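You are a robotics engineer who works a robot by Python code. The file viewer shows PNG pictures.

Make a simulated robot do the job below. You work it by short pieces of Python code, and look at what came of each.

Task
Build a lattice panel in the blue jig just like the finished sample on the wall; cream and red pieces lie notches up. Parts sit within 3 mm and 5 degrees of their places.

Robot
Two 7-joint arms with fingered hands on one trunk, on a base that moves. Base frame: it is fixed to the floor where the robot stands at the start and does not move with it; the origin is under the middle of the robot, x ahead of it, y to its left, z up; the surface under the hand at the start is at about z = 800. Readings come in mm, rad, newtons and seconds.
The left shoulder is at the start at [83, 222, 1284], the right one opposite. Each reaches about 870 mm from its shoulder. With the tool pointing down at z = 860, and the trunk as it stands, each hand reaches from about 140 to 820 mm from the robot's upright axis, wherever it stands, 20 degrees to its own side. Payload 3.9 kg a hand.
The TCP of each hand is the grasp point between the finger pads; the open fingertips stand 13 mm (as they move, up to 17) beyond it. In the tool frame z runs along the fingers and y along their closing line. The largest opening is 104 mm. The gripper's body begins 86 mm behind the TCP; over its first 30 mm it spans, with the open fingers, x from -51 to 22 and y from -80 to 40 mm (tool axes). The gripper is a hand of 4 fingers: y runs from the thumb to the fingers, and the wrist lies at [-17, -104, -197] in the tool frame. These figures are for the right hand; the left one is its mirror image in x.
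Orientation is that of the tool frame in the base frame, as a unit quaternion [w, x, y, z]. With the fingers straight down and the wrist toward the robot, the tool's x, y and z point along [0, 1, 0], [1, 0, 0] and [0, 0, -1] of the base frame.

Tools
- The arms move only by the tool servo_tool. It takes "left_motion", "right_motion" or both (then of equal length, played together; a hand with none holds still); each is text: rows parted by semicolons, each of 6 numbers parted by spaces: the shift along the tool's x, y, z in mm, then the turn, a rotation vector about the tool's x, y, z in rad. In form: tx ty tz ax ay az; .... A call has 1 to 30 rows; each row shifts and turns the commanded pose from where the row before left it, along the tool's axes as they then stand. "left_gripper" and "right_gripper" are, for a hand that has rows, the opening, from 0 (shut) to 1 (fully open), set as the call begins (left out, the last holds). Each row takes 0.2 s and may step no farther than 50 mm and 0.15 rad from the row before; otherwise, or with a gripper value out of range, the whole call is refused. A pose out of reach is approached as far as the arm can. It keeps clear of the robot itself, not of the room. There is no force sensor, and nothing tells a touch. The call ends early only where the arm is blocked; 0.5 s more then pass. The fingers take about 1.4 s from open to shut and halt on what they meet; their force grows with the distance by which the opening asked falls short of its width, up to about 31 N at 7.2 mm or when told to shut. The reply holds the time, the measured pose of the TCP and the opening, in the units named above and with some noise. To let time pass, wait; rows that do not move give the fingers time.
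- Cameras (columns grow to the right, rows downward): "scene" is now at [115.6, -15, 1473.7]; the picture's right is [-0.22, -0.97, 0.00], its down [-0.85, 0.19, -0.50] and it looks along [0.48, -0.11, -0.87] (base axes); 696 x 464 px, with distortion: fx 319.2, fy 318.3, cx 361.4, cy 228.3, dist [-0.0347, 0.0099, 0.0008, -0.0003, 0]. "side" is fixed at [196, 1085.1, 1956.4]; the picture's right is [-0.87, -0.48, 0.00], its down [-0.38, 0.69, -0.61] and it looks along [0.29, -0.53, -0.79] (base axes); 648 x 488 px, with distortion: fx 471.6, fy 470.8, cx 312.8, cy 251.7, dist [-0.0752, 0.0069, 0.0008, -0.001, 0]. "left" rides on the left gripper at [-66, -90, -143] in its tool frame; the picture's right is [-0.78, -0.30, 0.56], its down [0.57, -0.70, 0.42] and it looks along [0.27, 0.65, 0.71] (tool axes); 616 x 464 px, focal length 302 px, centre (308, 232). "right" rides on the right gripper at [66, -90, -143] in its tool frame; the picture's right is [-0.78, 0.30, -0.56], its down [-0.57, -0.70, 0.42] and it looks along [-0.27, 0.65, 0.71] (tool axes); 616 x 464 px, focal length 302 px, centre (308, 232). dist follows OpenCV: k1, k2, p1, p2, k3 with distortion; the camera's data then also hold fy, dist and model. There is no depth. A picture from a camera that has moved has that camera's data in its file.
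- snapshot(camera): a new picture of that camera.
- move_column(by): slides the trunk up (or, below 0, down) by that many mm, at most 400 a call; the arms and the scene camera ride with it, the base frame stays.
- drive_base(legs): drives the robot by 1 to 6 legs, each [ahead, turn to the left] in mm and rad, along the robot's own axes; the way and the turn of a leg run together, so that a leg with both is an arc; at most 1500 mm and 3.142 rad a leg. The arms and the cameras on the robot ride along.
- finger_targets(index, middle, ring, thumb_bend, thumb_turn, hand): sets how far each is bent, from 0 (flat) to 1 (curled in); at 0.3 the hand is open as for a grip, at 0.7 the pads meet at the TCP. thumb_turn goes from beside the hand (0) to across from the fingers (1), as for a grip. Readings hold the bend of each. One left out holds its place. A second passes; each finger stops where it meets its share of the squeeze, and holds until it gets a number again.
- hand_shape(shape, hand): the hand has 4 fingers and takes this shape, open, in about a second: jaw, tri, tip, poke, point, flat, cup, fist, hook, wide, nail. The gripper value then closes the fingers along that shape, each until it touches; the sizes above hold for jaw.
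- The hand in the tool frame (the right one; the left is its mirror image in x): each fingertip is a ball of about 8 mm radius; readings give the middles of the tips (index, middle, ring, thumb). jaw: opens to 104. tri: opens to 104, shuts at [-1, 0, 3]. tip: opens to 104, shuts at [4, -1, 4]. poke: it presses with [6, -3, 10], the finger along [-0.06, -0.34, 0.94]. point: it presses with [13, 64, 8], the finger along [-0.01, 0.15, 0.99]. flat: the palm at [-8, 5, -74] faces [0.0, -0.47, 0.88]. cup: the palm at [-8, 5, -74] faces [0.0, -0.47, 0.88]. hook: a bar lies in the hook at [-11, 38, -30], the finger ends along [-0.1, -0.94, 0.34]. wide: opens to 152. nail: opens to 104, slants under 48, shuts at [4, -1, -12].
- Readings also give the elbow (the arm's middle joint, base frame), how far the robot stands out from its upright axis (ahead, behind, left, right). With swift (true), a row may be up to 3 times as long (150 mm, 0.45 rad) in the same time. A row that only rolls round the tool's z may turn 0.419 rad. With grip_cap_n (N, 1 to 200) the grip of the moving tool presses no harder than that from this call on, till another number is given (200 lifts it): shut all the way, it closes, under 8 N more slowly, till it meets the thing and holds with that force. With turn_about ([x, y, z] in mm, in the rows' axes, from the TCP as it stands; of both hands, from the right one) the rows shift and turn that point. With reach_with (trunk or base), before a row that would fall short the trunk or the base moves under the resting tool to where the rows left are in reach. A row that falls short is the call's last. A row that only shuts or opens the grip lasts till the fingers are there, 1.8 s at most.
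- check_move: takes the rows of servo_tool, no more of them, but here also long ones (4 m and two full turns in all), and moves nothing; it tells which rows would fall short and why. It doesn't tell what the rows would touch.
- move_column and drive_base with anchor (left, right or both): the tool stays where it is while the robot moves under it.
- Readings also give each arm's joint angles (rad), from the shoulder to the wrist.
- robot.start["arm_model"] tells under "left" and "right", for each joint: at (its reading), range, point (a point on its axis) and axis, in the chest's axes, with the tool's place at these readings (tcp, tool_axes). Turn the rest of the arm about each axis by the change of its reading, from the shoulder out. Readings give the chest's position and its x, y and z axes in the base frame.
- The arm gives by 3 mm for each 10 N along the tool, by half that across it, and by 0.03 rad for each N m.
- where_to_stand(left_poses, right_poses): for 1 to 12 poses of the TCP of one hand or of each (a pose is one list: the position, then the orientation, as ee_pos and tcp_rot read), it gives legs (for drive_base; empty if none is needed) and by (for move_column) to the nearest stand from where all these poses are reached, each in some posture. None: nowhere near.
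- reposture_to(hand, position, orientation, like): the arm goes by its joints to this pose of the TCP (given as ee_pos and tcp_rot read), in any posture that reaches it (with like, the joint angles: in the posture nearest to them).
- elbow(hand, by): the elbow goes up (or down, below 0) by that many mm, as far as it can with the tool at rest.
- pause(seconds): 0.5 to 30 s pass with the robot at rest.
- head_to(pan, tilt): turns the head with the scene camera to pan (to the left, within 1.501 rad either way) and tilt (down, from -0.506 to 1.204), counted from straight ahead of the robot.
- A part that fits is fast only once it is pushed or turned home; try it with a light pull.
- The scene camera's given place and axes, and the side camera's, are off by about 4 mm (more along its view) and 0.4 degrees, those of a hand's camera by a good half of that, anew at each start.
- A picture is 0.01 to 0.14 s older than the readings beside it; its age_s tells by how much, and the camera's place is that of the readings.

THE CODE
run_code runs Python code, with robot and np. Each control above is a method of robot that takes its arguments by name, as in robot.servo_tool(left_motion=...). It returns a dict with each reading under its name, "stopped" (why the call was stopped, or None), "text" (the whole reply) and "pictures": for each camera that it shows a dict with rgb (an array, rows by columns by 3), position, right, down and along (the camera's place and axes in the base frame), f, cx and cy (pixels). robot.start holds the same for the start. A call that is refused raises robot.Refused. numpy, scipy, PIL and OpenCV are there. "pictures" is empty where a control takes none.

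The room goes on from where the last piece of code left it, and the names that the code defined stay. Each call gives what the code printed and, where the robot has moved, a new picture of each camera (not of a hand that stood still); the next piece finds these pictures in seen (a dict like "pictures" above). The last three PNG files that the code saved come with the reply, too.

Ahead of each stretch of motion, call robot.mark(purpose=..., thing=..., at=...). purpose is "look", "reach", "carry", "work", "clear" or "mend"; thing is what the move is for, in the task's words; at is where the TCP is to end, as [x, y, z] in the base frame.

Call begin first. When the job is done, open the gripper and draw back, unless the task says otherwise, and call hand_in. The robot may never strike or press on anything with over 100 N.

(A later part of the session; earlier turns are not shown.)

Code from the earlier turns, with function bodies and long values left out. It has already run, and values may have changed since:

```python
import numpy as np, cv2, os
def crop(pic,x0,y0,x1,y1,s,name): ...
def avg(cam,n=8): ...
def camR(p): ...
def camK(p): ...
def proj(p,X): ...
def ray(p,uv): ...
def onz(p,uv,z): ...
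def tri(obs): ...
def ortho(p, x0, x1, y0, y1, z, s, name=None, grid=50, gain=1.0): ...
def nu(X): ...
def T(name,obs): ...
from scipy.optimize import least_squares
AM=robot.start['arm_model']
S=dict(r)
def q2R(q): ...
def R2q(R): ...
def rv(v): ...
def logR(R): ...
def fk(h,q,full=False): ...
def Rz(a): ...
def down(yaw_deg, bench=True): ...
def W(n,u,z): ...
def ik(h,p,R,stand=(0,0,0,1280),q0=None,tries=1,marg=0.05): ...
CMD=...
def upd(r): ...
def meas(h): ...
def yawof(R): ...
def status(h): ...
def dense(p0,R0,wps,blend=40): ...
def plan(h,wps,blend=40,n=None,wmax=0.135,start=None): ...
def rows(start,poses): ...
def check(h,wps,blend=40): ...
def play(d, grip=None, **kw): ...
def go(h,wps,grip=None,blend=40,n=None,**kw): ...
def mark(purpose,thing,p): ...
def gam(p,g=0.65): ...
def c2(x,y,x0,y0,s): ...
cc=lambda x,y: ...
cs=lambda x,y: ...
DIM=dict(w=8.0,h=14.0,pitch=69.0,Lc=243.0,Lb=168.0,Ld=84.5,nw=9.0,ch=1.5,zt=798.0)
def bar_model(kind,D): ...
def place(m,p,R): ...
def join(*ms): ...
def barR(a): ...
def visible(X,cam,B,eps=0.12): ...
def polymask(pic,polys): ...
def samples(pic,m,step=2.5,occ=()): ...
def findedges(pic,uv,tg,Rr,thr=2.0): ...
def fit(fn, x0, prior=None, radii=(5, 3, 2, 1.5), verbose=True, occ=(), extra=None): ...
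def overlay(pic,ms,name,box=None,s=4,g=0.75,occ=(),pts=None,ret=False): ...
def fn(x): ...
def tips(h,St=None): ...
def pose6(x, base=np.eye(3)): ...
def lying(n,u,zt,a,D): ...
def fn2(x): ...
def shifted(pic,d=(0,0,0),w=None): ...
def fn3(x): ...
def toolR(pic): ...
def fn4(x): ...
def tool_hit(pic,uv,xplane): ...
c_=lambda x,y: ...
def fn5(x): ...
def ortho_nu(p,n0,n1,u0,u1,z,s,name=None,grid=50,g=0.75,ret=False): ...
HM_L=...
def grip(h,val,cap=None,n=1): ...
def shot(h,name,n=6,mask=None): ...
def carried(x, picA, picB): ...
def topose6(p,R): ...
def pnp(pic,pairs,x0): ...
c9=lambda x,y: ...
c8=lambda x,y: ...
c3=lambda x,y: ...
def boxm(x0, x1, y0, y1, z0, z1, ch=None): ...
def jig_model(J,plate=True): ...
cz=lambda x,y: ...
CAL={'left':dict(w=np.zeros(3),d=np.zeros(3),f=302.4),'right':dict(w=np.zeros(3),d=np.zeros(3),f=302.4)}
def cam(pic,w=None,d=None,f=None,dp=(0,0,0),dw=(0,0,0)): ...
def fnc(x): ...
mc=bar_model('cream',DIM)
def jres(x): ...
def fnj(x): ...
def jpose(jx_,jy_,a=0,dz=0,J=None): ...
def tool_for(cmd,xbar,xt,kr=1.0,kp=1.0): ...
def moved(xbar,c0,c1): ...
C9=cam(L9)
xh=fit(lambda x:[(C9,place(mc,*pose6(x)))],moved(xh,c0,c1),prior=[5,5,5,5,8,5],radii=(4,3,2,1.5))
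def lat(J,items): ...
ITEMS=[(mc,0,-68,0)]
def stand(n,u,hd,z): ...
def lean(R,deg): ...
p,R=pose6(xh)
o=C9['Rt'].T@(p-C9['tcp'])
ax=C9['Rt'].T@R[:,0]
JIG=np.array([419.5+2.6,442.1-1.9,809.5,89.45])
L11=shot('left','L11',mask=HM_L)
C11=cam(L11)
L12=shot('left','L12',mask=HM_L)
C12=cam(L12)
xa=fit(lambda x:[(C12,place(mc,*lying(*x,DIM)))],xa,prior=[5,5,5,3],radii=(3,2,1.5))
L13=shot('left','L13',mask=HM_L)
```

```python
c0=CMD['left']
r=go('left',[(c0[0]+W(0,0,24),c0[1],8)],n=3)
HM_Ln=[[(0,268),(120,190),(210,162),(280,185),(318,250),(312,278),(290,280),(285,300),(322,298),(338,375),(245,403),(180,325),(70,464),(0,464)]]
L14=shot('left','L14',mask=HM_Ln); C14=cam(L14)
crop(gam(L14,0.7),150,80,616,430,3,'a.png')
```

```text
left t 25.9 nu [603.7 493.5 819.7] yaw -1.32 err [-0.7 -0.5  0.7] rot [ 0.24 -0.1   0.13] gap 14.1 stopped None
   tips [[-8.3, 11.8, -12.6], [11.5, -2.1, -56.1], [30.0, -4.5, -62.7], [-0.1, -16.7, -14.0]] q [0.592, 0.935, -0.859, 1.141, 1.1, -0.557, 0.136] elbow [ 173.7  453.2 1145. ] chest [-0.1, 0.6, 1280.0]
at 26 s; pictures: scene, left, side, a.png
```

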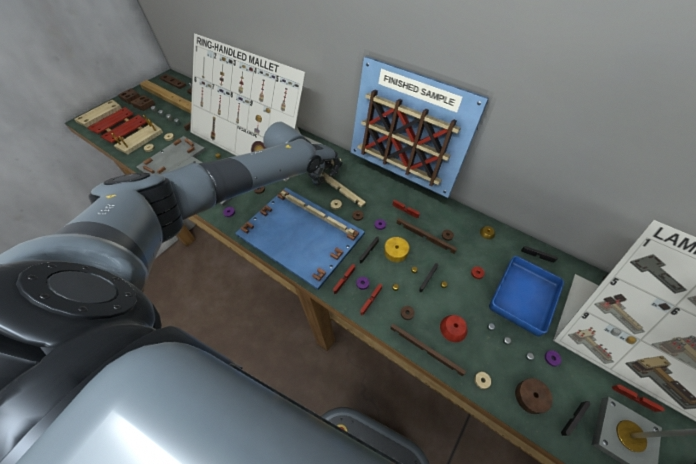

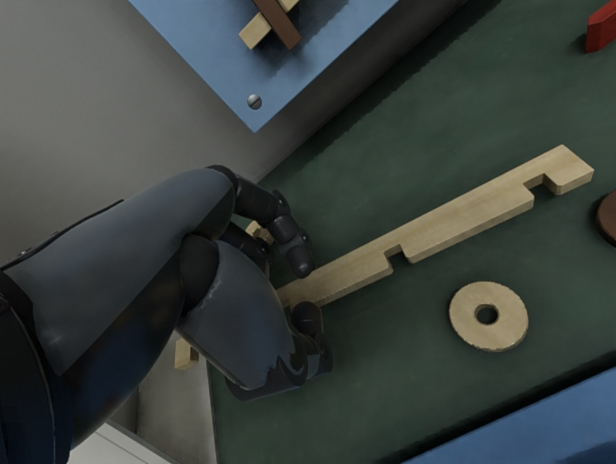

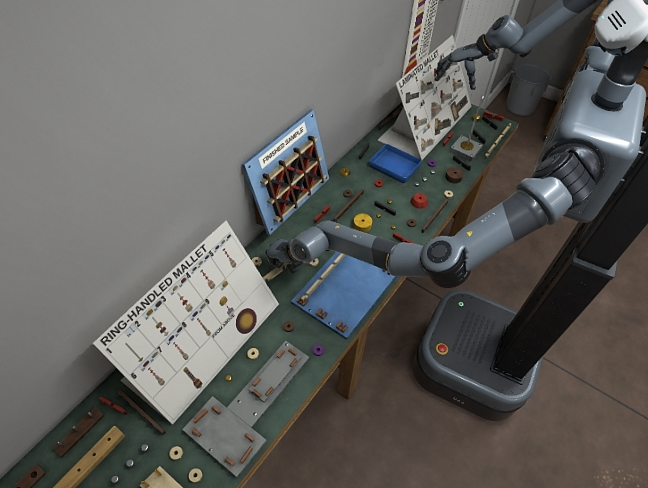

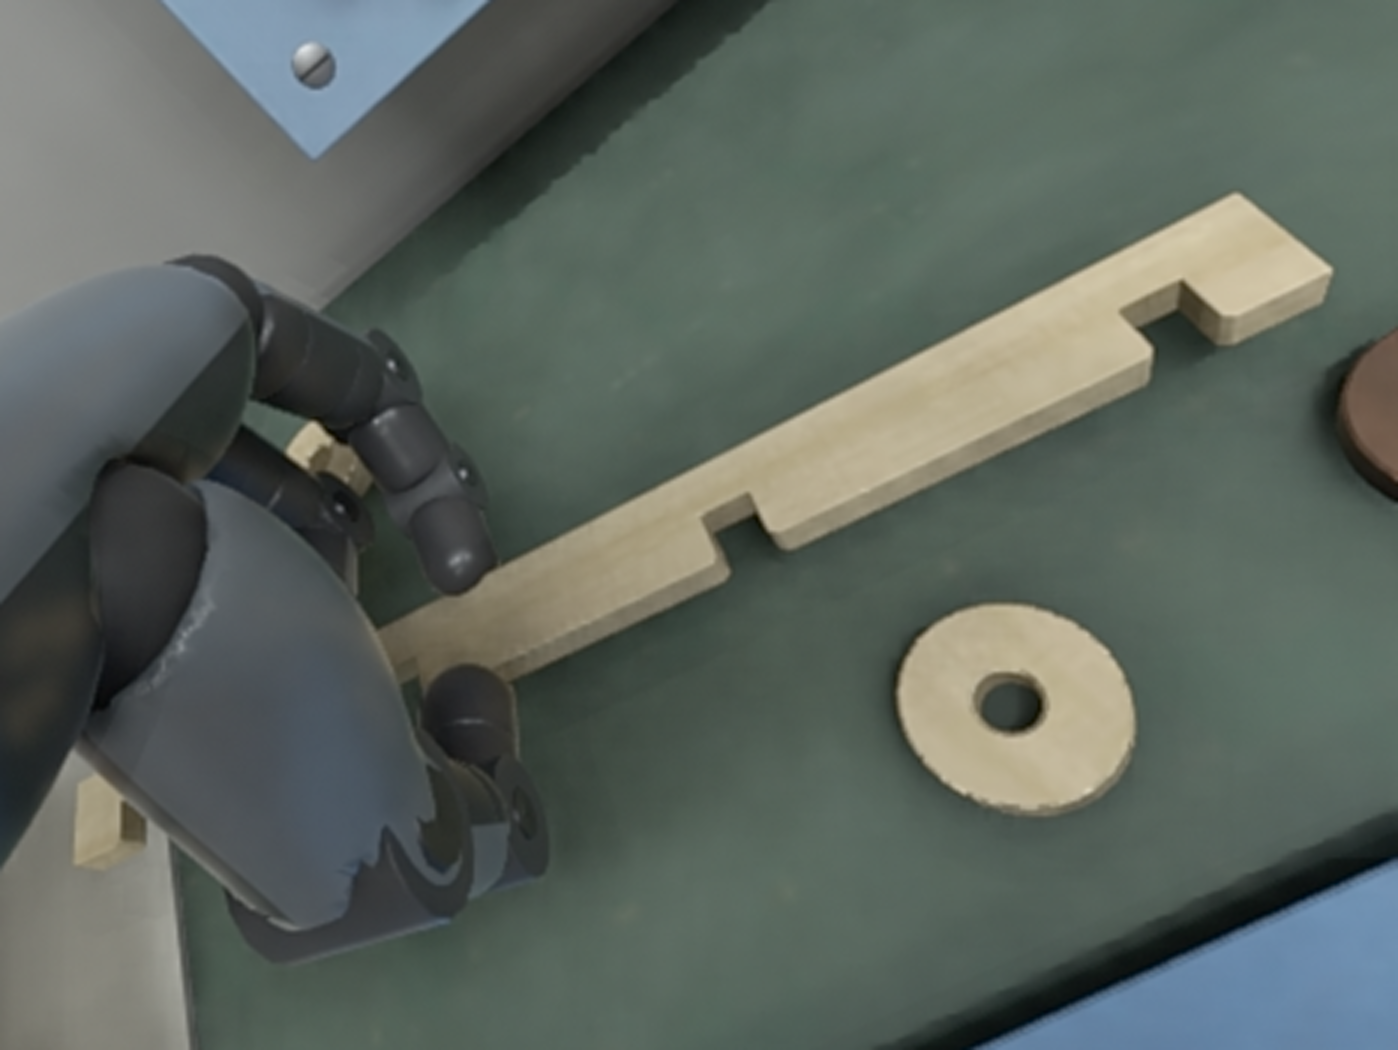

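```python
k=lambda x,y:c2(x,y,150,80,3)
xh=pnp(C14,[((-120,-4,0),k(1237,193)),((-120,-4,18),k(1332,270)),((-120,4,18),k(1325,303)),((-106.5,-4,9),k(1183,282)),((-97.5,-4,9),k(1120,315)),((-38.5,-4,9),k(750,492)),((-29.5,-4,9),k(701,517)),((120,-4,0),k(78,780)),((120,-4,18),k(73,862))],np.array([609,470,820,85,-90,0.]))
xh=fit(lambda x:[(C14,place(mc,*pose6(x)))],xh,prior=[5,5,5,5,8,5],radii=(3,2,1.5))
def intool(C,x): p,R=pose6(x); return C['Rt'].T@(p-C['tcp']),C['Rt'].T@R
print([np.round(v,3) for v in intool(C14,xh)])
p,R=pose6(xh); print('ends',nu(p+R@[-120,4,9]),nu(p+R@[120,4,9]))
for t in np.array(S['left_fingertips'])[[0,3]]:
    o,Rr=intool(C14,xh); print('tip in bar frame',np.round(Rr.T@(t-o),1))
overlay(C14,[place(mc,*pose6(xh))],'a.png',box=(150,80,616,430),s=3)
```

```text
pnp [609.1  470.28 824.27  82.34 -89.32  -3.83] rms 0.42
fit n [418] rms 0.59 x [608.98, 470.38, 824.68, 82.53, -91.11, -3.71] sd [0.03, 0.04, 0.06, 0.03, 0.15, 0.04]
[array([-23.329,   5.536,  -5.424]), array([[ 0.992,  0.058,  0.11 ],
       [ 0.109,  0.027, -0.994],
       [-0.061,  0.998,  0.02 ]])]
ends [584.6 353.1 812.7] [615.7 590.5 828.3]
tip in bar frame [16.  -6.1 -4.7]
tip in bar frame [21.1 -7.8 24.5]
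overlay box (150, 80, 616, 430) scale 3.0
at 26 s; pictures: a.png
```

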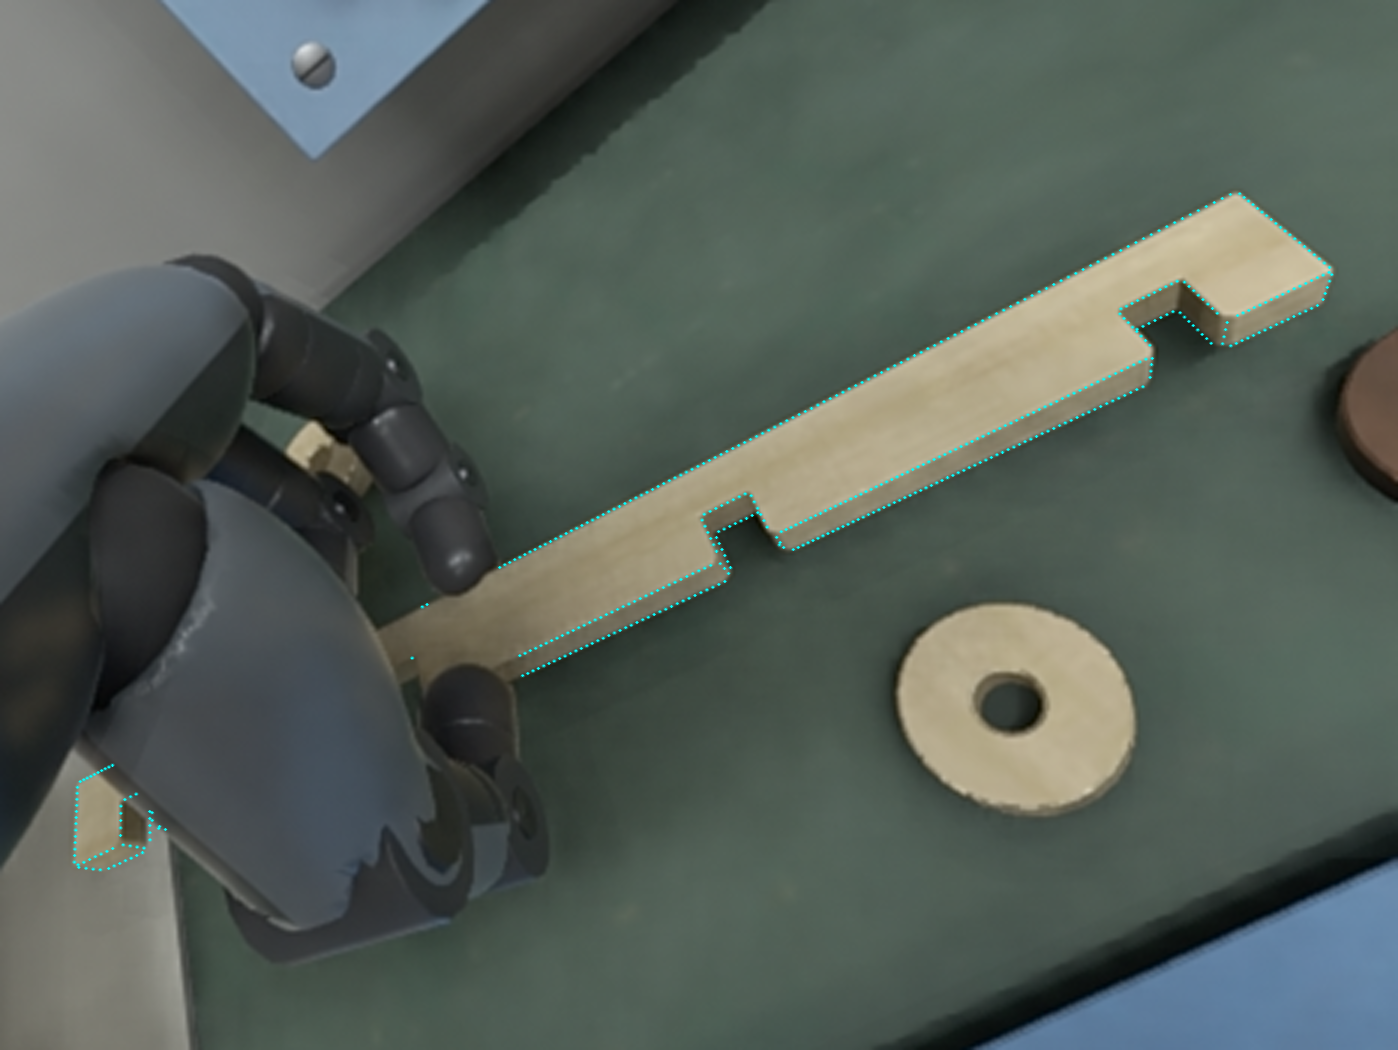

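```python
XHO=np.array([405,385,918,130,-65,0.])
cL=tool_for(CMD['left'],xh,XHO); print(nu(cL[0]),np.round(cL[1],2))
def grasp_pose(x,dx,hz=16.0,dy=0.0,flip=False):
    p,R=pose6(x); Rt=R@np.diag([1,-1,-1.])
    if flip: Rt=R@np.diag([-1,1,-1.])
    return p+R@[dx,0,hz]+Rt@[0,dy,0],Rt
gR=grasp_pose(XHO,-66); print(nu(gR[0]))
for st in (stand(0,0,45,1280),stand(0,0,45,1200)):
    e,q=ik('left',*cL,st,q0=S['left_joint angles'],tries=5); print('L',e,np.round(q,2))
    e,q=ik('right',*gR,st,q0=S['right_joint angles'],tries=5); print('R',e,np.round(q,2))
c0=CMD['left']
wp=[(c0[0]+W(-8,-30,25),c0[1],20),(c0[0]+W(-50,-55,75),c0[1],25),(cL[0],cL[1],30)]
check('left',wp,blend=25)
```

```text
[383.  395.7 914.9] [[-0.64  0.7  -0.34]
 [ 0.77  0.57 -0.29]
 [-0.01 -0.44 -0.9 ]]
[436.3 325.1 924.8]
L 0.1252172398066068 [ 0.84  0.45 -0.99  1.58  0.78 -1.55  1.13]
R 0.042160787115789425 [ 0.24  0.57 -1.14  1.52 -1.48 -1.26  2.14]
L 0.008812481481403565 [ 0.95  0.51 -0.93  1.69  0.91 -1.69  1.17]
R 0.011180257343264841 [ 0.27  0.67 -1.11  1.79 -1.35 -1.26  1.93]
13 every row is in reach
left fingertips at the last pose, as now bent (base frame): [[449.0, 345.0, 920.0], [442.0, 365.0, 966.0], [430.0, 380.0, 973.0], [424.0, 336.0, 935.0]]
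at 26 s; pictures: scene, side
```

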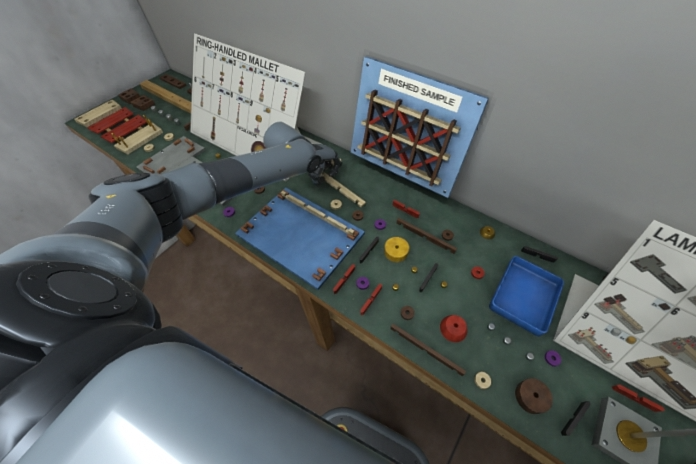

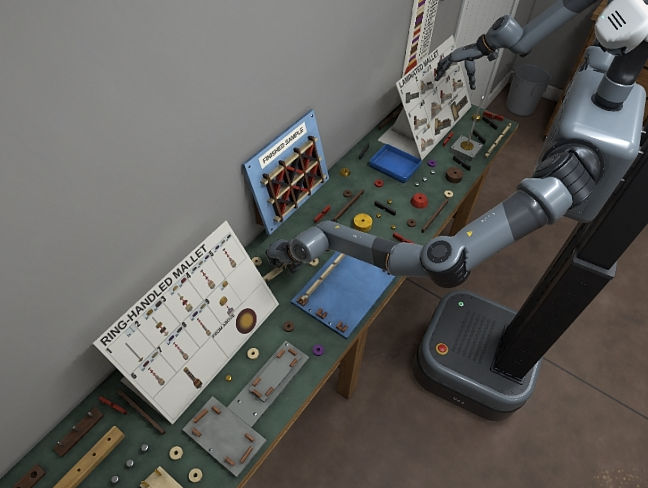

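```python
mark('mend','cream piece',cL[0])
c0=CMD['left']
r=go('left',wp,blend=25,n=16)
L15=shot('left','L15',mask=HM_Ln); C15=cam(L15)
xh=fit(lambda x:[(C15,place(mc,*pose6(x)))],moved(xh,c0,CMD['left']),prior=[5,5,5,5,8,5],radii=(8,5,3,2,1.5))
print([np.round(v,3) for v in intool(C15,xh)])
overlay(C15,[place(mc,*pose6(xh))],'a.png',box=(150,80,616,430),s=3)
```

```text
left t 29.6 nu [381.9 396.7 913.5] yaw 46.83 err [-1.1  0.9 -1.4] rot [-0.01 -0.23  0.2 ] gap 14.0 stopped None
   tips [[-8.3, 11.8, -12.6], [11.5, -2.1, -56.1], [30.0, -4.5, -62.7], [-0.1, -16.7, -14.0]] q [0.112, 1.456, -0.555, 2.183, 1.012, -1.244, 1.489] elbow [  43.1  517.7 1233.1] chest [0.3, 0.3, 1278.0]
fit n [420] rms 0.65 x [404.31, 385.27, 916.43, 129.29, -61.23, -0.17] sd [0.03, 0.03, 0.07, 0.01, 0.14, 0.05]
[array([-23.216,   5.534,  -4.37 ]), array([[ 0.99 ,  0.082,  0.111],
       [ 0.114, -0.043, -0.993],
       [-0.077,  0.996, -0.052]])]
overlay box (150, 80, 616, 430) scale 3.0
at 30 s; pictures: scene, left, side, a.png
```

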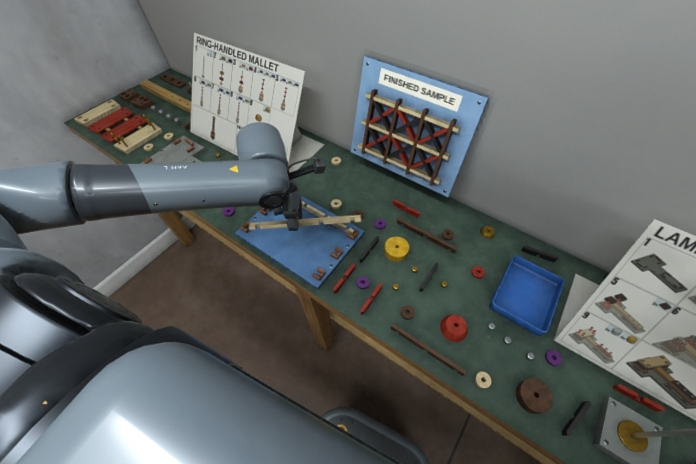

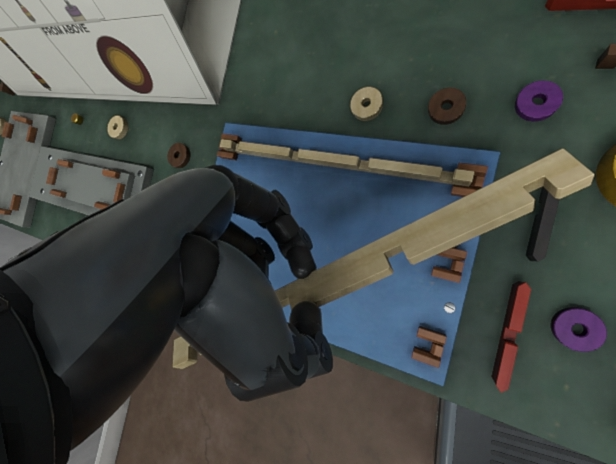

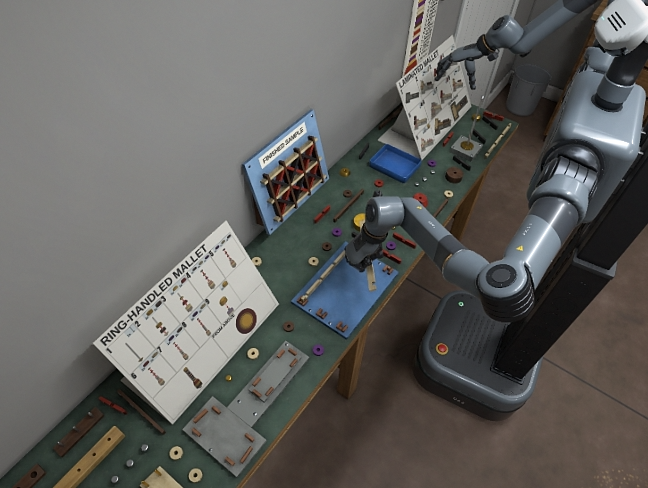

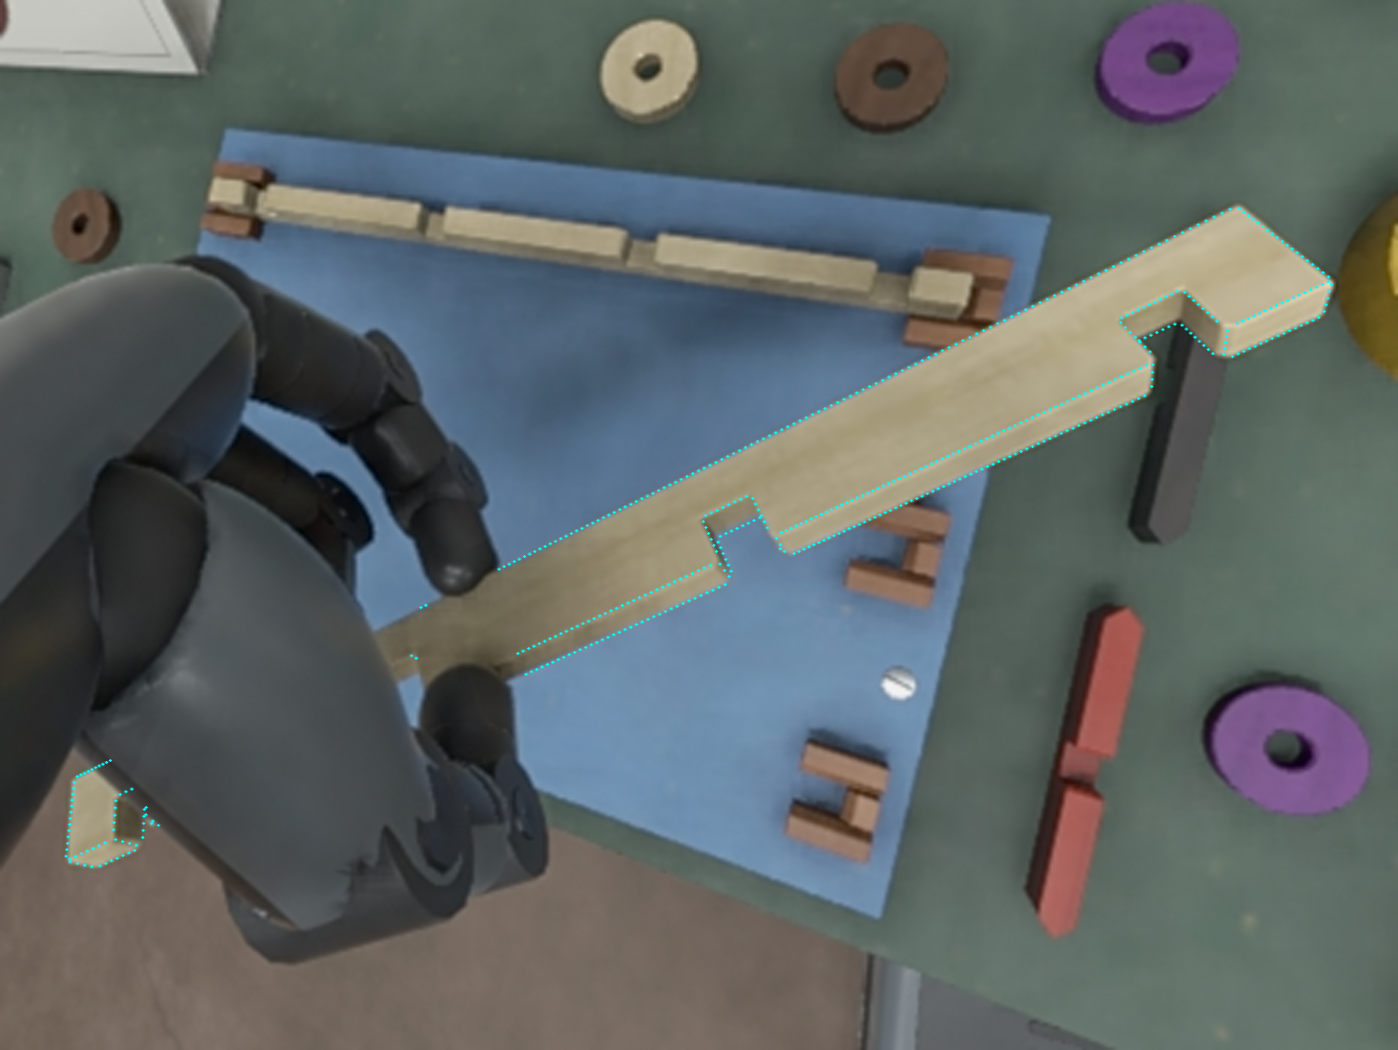

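```python
held=place(mc,*pose6(xh))
xj=fit(lambda x:[(C15,lat(x,ITEMS))],JIG,prior=[3,3,3,1],radii=(4,3,2,1.5),occ=held[1]); print(JIG)
mr=bar_model('red',dict(DIM,h=17.6)); mk=bar_model('black',dict(DIM,h=17.6))
def fit4(C,m,x0,pz=0.3,radii=(5,3,2,1.5),occ=(),verbose=True):
    x=fit(lambda x:[(C,place(m,*pose6(np.r_[x,0,0])))],np.array(x0,float)[:4],prior=[6,6,pz,6],radii=radii,occ=occ,verbose=verbose); return np.r_[x,0,0]
xr2=fit4(C15,mr,[376,268,797.8,0],occ=held[1]); xk1=fit4(C15,mk,[475,262,797.8,2],occ=held[1])
overlay(C15,[lat(xj,ITEMS),place(mr,*pose6(xr2)),place(mk,*pose6(xk1))],'a.png',box=(200,100,616,410),s=3.5,occ=held[1])
mark('mend','cream piece',gR[0])
r=upd(robot.drive_base(legs=[[0,0.66]],anchor='left')); print(r['text'])
```

```text
fit n [793] rms 0.74 x [421.33, 439.76, 811.59, 89.53] sd [0.02, 0.03, 0.07, 0.01]
[422.1  440.2  809.5   89.45]
fit n [147] rms 0.66 x [378.05, 267.11, 797.46, 0.16] sd [0.09, 0.07, 0.26, 0.06]
fit n [81] rms 0.46 x [478.21, 262.6, 797.73, -0.63] sd [0.14, 0.09, 0.29, 0.11]
overlay box (200, 100, 616, 410) scale 3.5
clock: 35.6
left_ee_pos: [433.0, 339.9, 914.3]
left_tcp_rot: [-0.094, 0.416, 0.88, -0.208]
left_finger_gap: 14.0
left_shape: nail
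left_bend: [0.74, 1.0, 1.0, 0.5, 1.0]
left_fingertips: [[-8.3, 11.8, -12.6], [11.5, -2.1, -56.1], [30.0, -4.5, -62.7], [0.8, -18.0, -13.5]]
left_joint angles: [0.916, 0.494, -1.075, 1.583, 0.862, -1.504, 1.18]
left_elbow: [74.0, 433.3, 1136.4]
right_ee_pos: [570.0, 1.6, 1085.4]
right_tcp_rot: [0.0, 0.442, 0.897, -0.002]
right_finger_gap: 103.4
right_shape: jaw
right_bend: [0.3, 0.3, 0.3, 0.3, 0.98]
right_fingertips: [[12.2, 59.1, 3.3], [-10.7, 60.1, 4.5], [-35.0, 60.4, 0.2], [-0.2, -60.0, 1.2]]
right_joint angles: [0.049, 2.567, -0.611, 2.429, 0.499, -0.112, 1.845]
right_elbow: [310.7, -258.6, 1513.0]
trunk travel left (down, up): [-731.0, 209.0]
robot x, y, heading: [0.3, 0.1, 0.66]
stands out: [628.0, 240.0, 368.0, 470.0]
chest position: [0.2, 0.8, 1277.9]
chest axes: [[0.7917, 0.6109, -0.0002], [-0.6109, 0.7917, 0.0001], [0.0002, 0.0, 1.0]]
head pan, tilt: [0.449, 0.948]
at 36 s; pictures: scene, right, side, a.png
```

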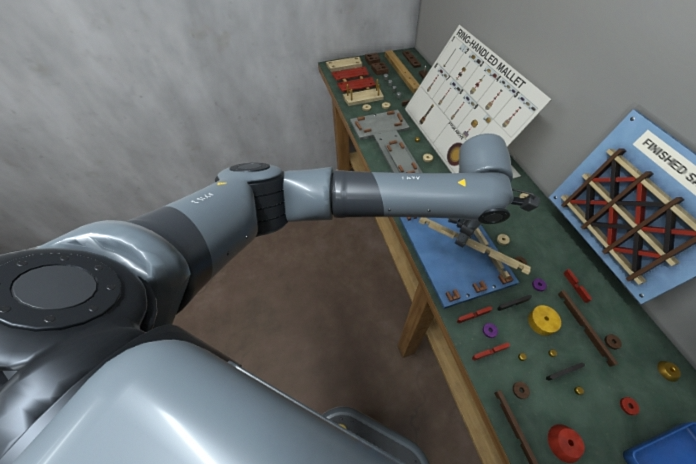

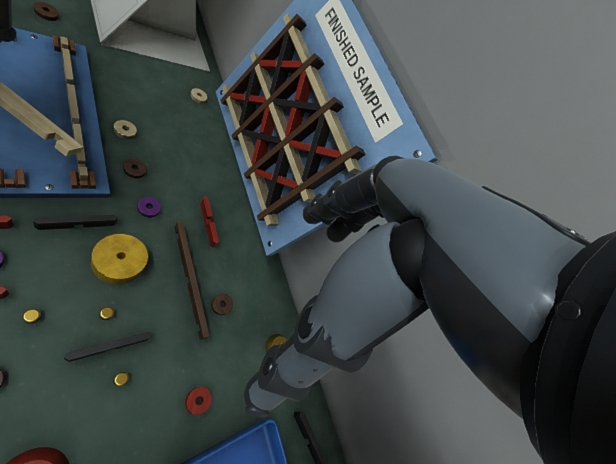

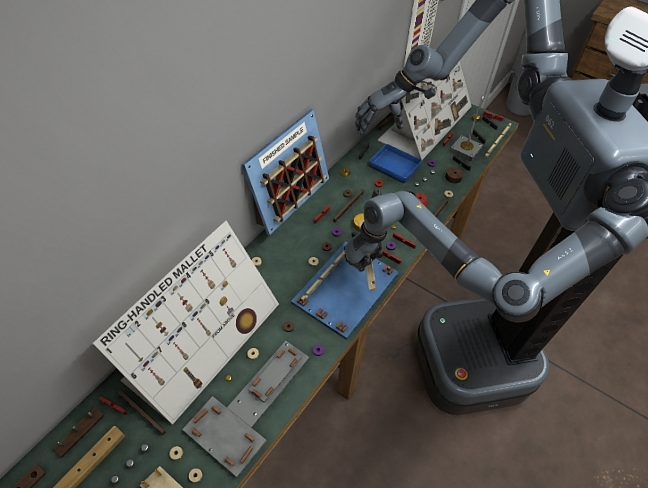

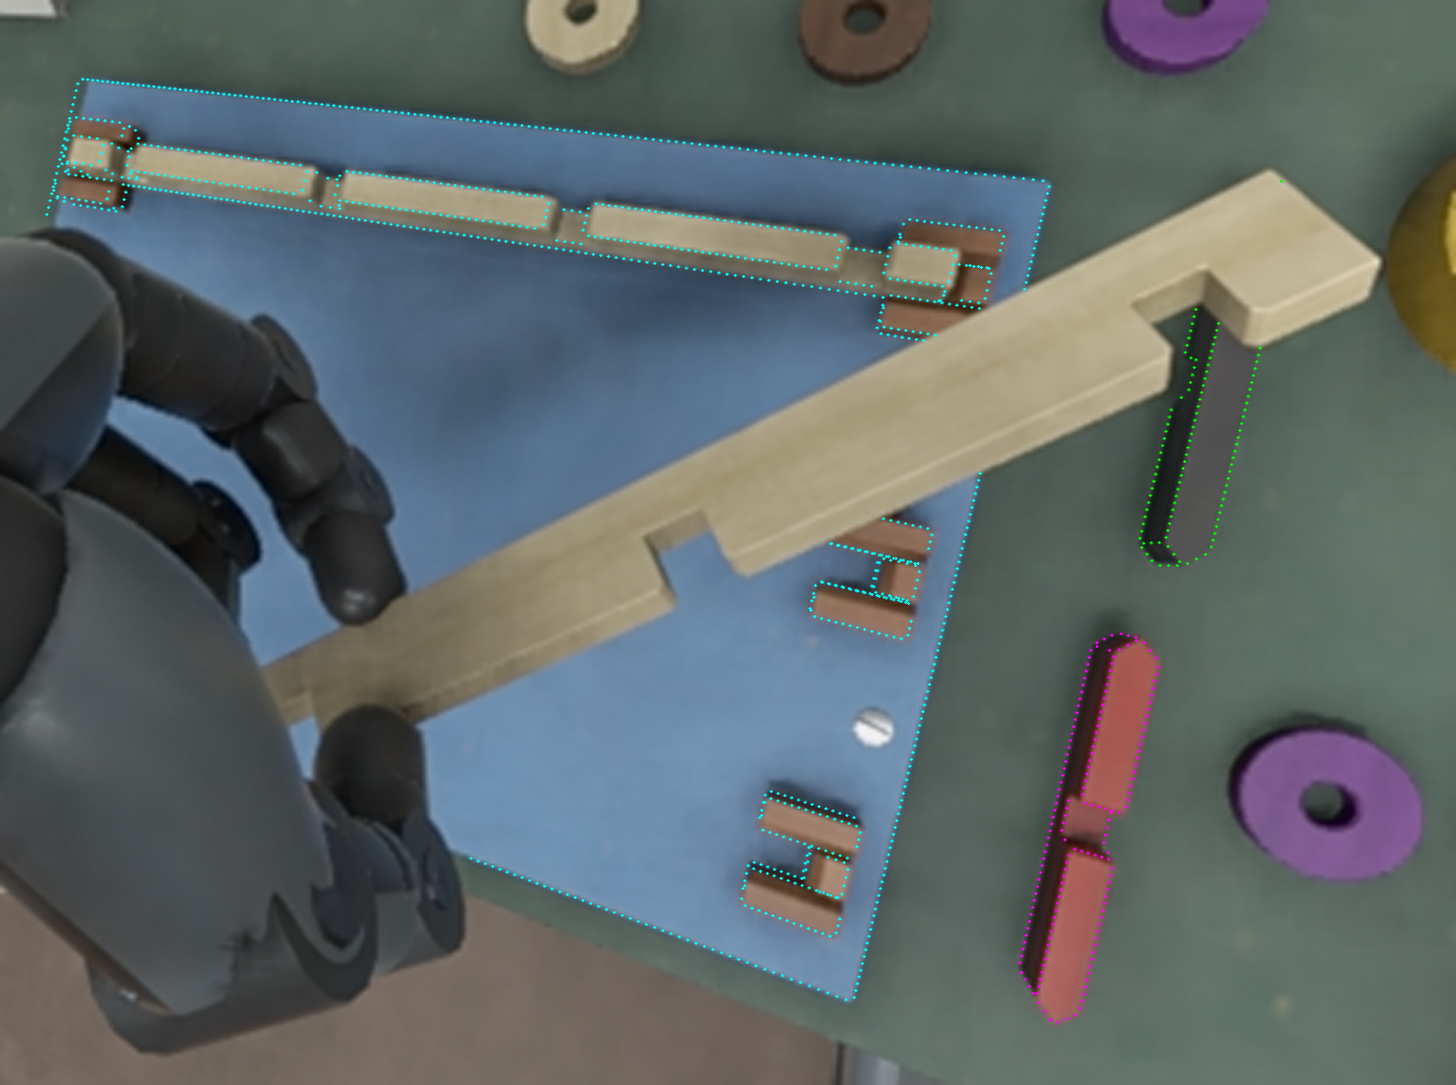

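```python
CMD['right']=meas('right'); status('left')
L16=shot('left','L16',mask=HM_Ln); C16=cam(L16)
xh=fit(lambda x:[(C16,place(mc,*pose6(x)))],xh,prior=[5,5,5,5,8,5],radii=(8,5,3,2,1.5))
print([np.round(v,3) for v in intool(C16,xh)])
mir=lambda polys:[[(616-x,y) for x,y in p_] for p_ in polys]
HM_Ro=mir([[(0,262),(120,185),(180,158),(240,150),(300,190),(318,222),(290,245),(275,270),(320,330),(350,380),(376,420),(345,425),(300,400),(255,385),(180,325),(70,464),(0,464)]])
R1=shot('right','R1',mask=HM_Ro); CR1=cam(R1)
gR=grasp_pose(xh,-66); pre=(gR[0]-gR[1][:,2]*55,gR[1]); print(nu(gR[0]),nu(pre[0]),nu(CMD['right'][0]))
mid=(W(440,170,1020),rv(0.6*logR(pre[1]@CMD['right'][1].T))@CMD['right'][1])
check('right',[mid,pre,gR])
overlay(C16,[place(mc,*pose6(xh))],'a.png',box=(150,80,616,430),s=3)
overlay(CR1,[lat(JIG,ITEMS),place(mc,*pose6(xh)),place(mk,*pose6(xk1))],'b.png',box=(0,0,300,380),s=3)
```

```text
left t 35.6 nu [384.2 394.2 914.3] yaw 46.88 err [ 1.3 -1.6 -0.6] rot [0.15 0.18 0.06] gap 14.0 stopped None
   tips [[-8.3, 11.8, -12.6], [11.5, -2.1, -56.1], [30.0, -4.5, -62.7], [0.8, -18.0, -13.5]] q [0.916, 0.494, -1.075, 1.583, 0.862, -1.504, 1.18] elbow [  16.   439.3 1136.4] chest [0.2, 0.8, 1277.9]
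fit n [429] rms 0.73 x [405.35, 384.48, 917.12, 129.63, -69.47, -0.43] sd [0.04, 0.04, 0.07, 0.01, 0.17, 0.05]
[array([-23.325,   5.275,  -5.147]), array([[ 0.991,  0.061,  0.116],
       [ 0.109,  0.104, -0.989],
       [-0.072,  0.993,  0.096]])]
[435.9 324.1 922.2] [396.4 291.1 941.5] [ 564.8   77.  1085.4]
12 right hand would fall short: row 4, 5, 6, 7, 9, 10, 11, 12 (row 4: joint 2, 4 at its end (1 is at the shoulder); short by 29.0 mm and 0.122 rad; another posture of the arm reaches the last pose; with reach_with the robot looks for a place from which the rows are in reach)
right fingertips at the last pose, as now bent (base frame): [[488.0, 286.0, 975.0], [501.0, 267.0, 976.0], [511.0, 245.0, 977.0], [457.0, 253.0, 864.0]]
overlay box (150, 80, 616, 430) scale 3.0
overlay box (0, 0, 300, 380) scale 3.0
at 36 s; pictures: scene, side, a.png, b.png
```

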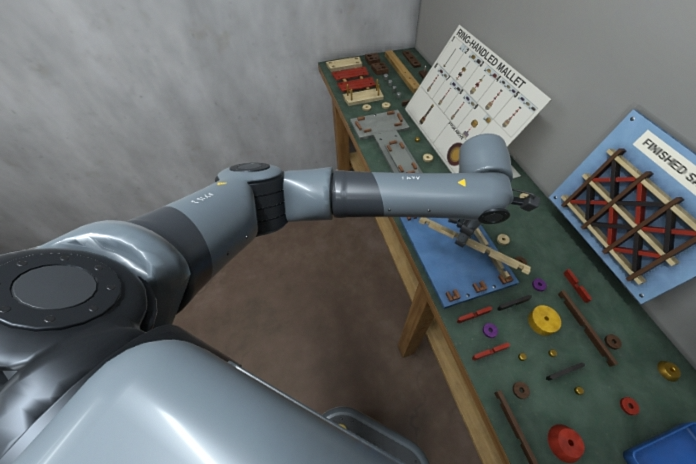

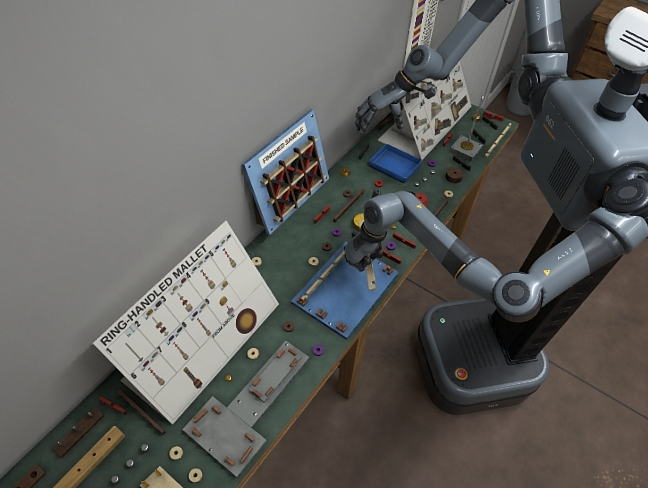

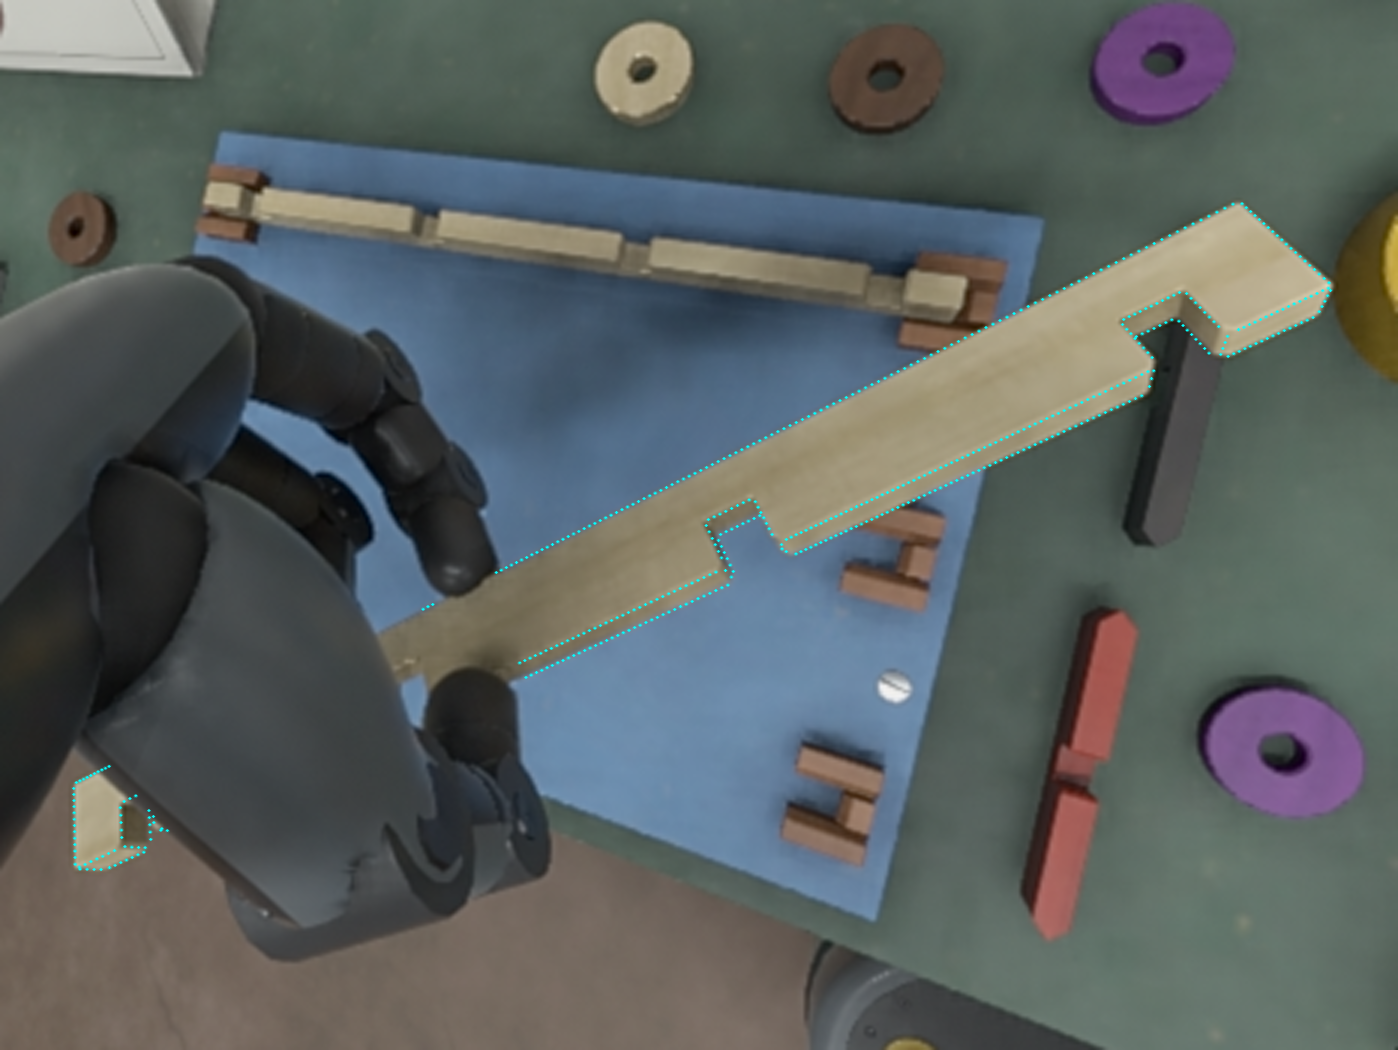

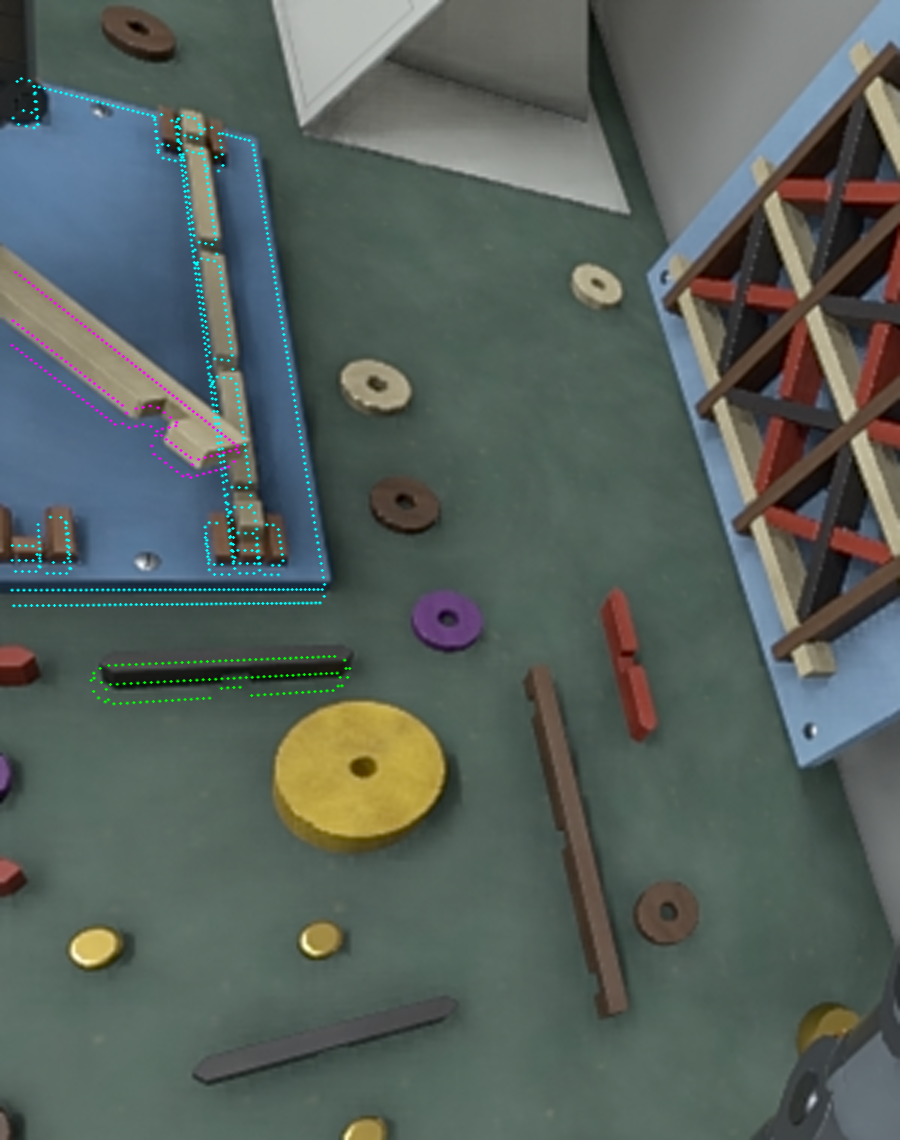

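```python
def curstand():
    C=np.array(S['chest axes']); p=S['chest position']; return (p[0],p[1],np.arctan2(C[0,1],C[0,0]),p[2])
def world(h,q,st=None):
    st=st or curstand(); P_,RR,pts,axs=fk(h,q,True); Rb=Rz(st[2]); o=np.array([st[0],st[1],st[3]])
    return Rb@P_+o,Rb@RR,pts@Rb.T+o
st=curstand()
midp=(W(400,200,985),rv(0.75*logR(pre[1]@CMD['right'][1].T))@CMD['right'][1])
e,qm=ik('right',*midp,st,q0=[0.3,0.8,-0.9,2.0,-0.5,-1.2,1.6]); print(e,np.round(qm,2))
q0=np.array(S['right_joint angles'])
for t in np.linspace(0,1,9):
    p,R,pts=world('right',q0+(qm-q0)*t); print(round(t,2),nu(p),'elbow',nu(pts[3]),'wrist',nu(pts[5]),np.round(R[:,2],2))
q=qm
place_pose=grasp_pose(jpose(0,0,0,15),-66)
for p,R in plan('right',[pre,gR,place_pose],start=midp)[::2]:
    e,q=ik('right',p,R,st,q0=q); print(round(e,1),nu(p),np.round(q,2),nu(world('right',q)[2][3]))
```

```text
0.053579726974805536 [-0.05  0.99 -1.1   2.19 -1.3  -1.26  1.89]
0.0 [ 564.6   77.5 1084.4] elbow [ 341.1 -215.1 1512.4] wrist [ 502.8   -7.9 1281.1] [ 0. -0. -1.]
0.12 [ 572.8   71.7 1049.2] elbow [ 373.8 -243.8 1473.1] wrist [ 500.6  -15.4 1241.6] [ 0.07 -0.01 -1.  ]
0.25 [ 573.8   73.7 1014.6] elbow [ 399.5 -267.3 1425.9] wrist [ 489.8  -19.2 1199.3] [ 0.15 -0.   -0.99]
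0.38 [566.1  83.9 983.4] elbow [ 417.  -284.6 1372.8] wrist [ 469.7  -18.7 1156.5] [ 0.23  0.03 -0.97]
0.5 [549.1 101.6 959. ] elbow [ 425.5 -295.2 1315.8] wrist [ 440.2  -13.7 1115.9] [ 0.32  0.09 -0.94]
0.62 [522.7 125.3 944.6] elbow [ 424.8 -298.8 1257.5] wrist [ 401.6   -4.3 1080.1] [ 0.41  0.17 -0.9 ]
0.75 [487.8 152.1 943.2] elbow [ 414.8 -295.  1200.1] wrist [ 355.1    9.  1051.4] [ 0.5   0.26 -0.83]
0.88 [446.1 178.5 956.6] elbow [ 396.  -284.2 1145.9] wrist [ 302.3   25.5 1032.1] [ 0.58  0.35 -0.73]
1.0 [400. 200. 985.] elbow [ 369.4 -266.7 1097.1] wrist [ 245.2   43.9 1023.6] [ 0.66  0.43 -0.61]
0.0 [399.2 219.  976. ] [-0.01  0.91 -1.12  2.08 -1.37 -1.28  1.92] [ 365.  -247.8 1078.4]
0.1 [403.5 293.8 939.6] [ 0.16  0.61 -1.16  1.62 -1.58 -1.35  2.12] [ 350.4 -163.5 1030.7]
0.1 [432.5 328.9 912.9] [ 0.2   0.49 -1.1   1.5  -1.43 -1.29  2.09] [ 338.4 -129.9 1018.7]
0.2 [431.5 339.5 897. ] [ 0.17  0.36 -1.02  1.52 -1.23 -1.28  1.92] [ 309.6 -113.  1005.3]
0.2 [428.8 348.8 882. ] [ 0.16  0.22 -0.94  1.52 -1.03 -1.32  1.76] [281.8 -86.5 997.1]
0.2 [426.1 358.  866.9] [ 0.19  0.08 -0.84  1.47 -0.84 -1.4   1.63] [260.  -51.2 996.8]
0.3 [423.5 367.3 851.8] [ 0.26 -0.05 -0.71  1.37 -0.67 -1.5   1.54] [ 246.9  -10.4 1005.3]
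0.2 [421.5 374.2 840.5] [ 0.35 -0.14 -0.6   1.27 -0.55 -1.57  1.51] [ 244.    21.7 1017.7]
at 36 s; pictures: none, as the robot has not moved
```

```python
def ikel(h,p,R,zel,q0,st=None):
    st=st or curstand(); rg=np.array(AM[h]['range'])
    def res(q):
        P_,RR,pts=world(h,q,st); return np.r_[P_-p,200*logR(RR@R.T),0.05*(pts[3][2]-zel)]
    s=least_squares(res,np.clip(q0,rg[:,0]+.06,rg[:,1]-.06),bounds=(rg[:,0]+.05,rg[:,1]-.05)); return np.linalg.norm(s.fun[:6]),s.x
print('left cam',nu(C16['position']))
midp=(W(395,215,975),rv(0.8*logR(pre[1]@CMD['right'][1].T))@CMD['right'][1])
e,qm=ikel('right',*midp,1190,qm); print(e,np.round(qm,2))
for t in np.linspace(0,1,6):
    p,R,pts=world('right',q0+(qm-q0)*t); print(round(t,2),nu(p),'elbow',nu(pts[3]),'wrist',nu(pts[5]),np.round(R[:,2],2))
mark('mend','cream piece',gR[0])
upd(robot.hand_shape(shape='tri',hand='right'))
r=upd(robot.reposture_to(hand='right',position=[float(v) for v in midp[0]],orientation=R2q(midp[1]),like=[float(v) for v in qm]))
CMD['right']=midp; status('right')
check('right',[pre,gR])
```

```text
left cam [ 422.2  338.5 1082.6]
0.015199100464457051 [ 1.    0.92 -2.18  2.14 -0.84 -1.96  2.28]
0.0 [ 564.6   77.5 1084.4] elbow [ 341.1 -215.1 1512.4] wrist [ 502.8   -7.9 1281.1] [ 0. -0. -1.]
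0.2 [ 620.2   37.6 1041.1] elbow [ 381.1 -274.2 1440.5] wrist [ 512.3  -36.1 1221.9] [ 0.15  0.01 -0.99]
0.4 [621.7  44.  976.6] elbow [ 423.9 -286.1 1354.1] wrist [ 485.5  -17.8 1142.1] [ 0.26 -0.01 -0.97]
0.6 [578.4  97.2 932.4] elbow [ 462.4 -250.1 1274. ] wrist [ 419.5   28.5 1073.2] [ 0.4   0.01 -0.91]
0.8 [499.  168.3 933. ] elbow [ 487.5 -175.9 1216. ] wrist [ 326.2   64.2 1028.4] [ 0.59  0.15 -0.8 ]
1.0 [395. 215. 975.] elbow [ 490.8  -80.  1187.7] wrist [ 238.1   58.3 1000.1] [ 0.69  0.45 -0.57]
right t 40.1 nu [394.1 214.2 975.7] yaw 40.70 err [-0.9 -0.8  0.7] rot [ 0.17 -0.08 -0.09] gap 103.4 stopped None
   tips [[12.2, 59.1, 3.3], [-10.7, 60.1, 4.5], [-30.2, -7.3, -54.0], [-0.2, -60.0, 1.2]] q [0.747, 0.993, -1.918, 2.124, -1.004, -1.803, 2.15] elbow [ 479.2 -133.6 1156. ] chest [-0.0, 0.7, 1277.5]
5 every row is in reach
right fingertips at the last pose, as now bent (base frame): [[489.0, 286.0, 977.0], [502.0, 267.0, 977.0], [446.0, 210.0, 935.0], [458.0, 253.0, 866.0]]
at 40 s; pictures: scene, right, side
```

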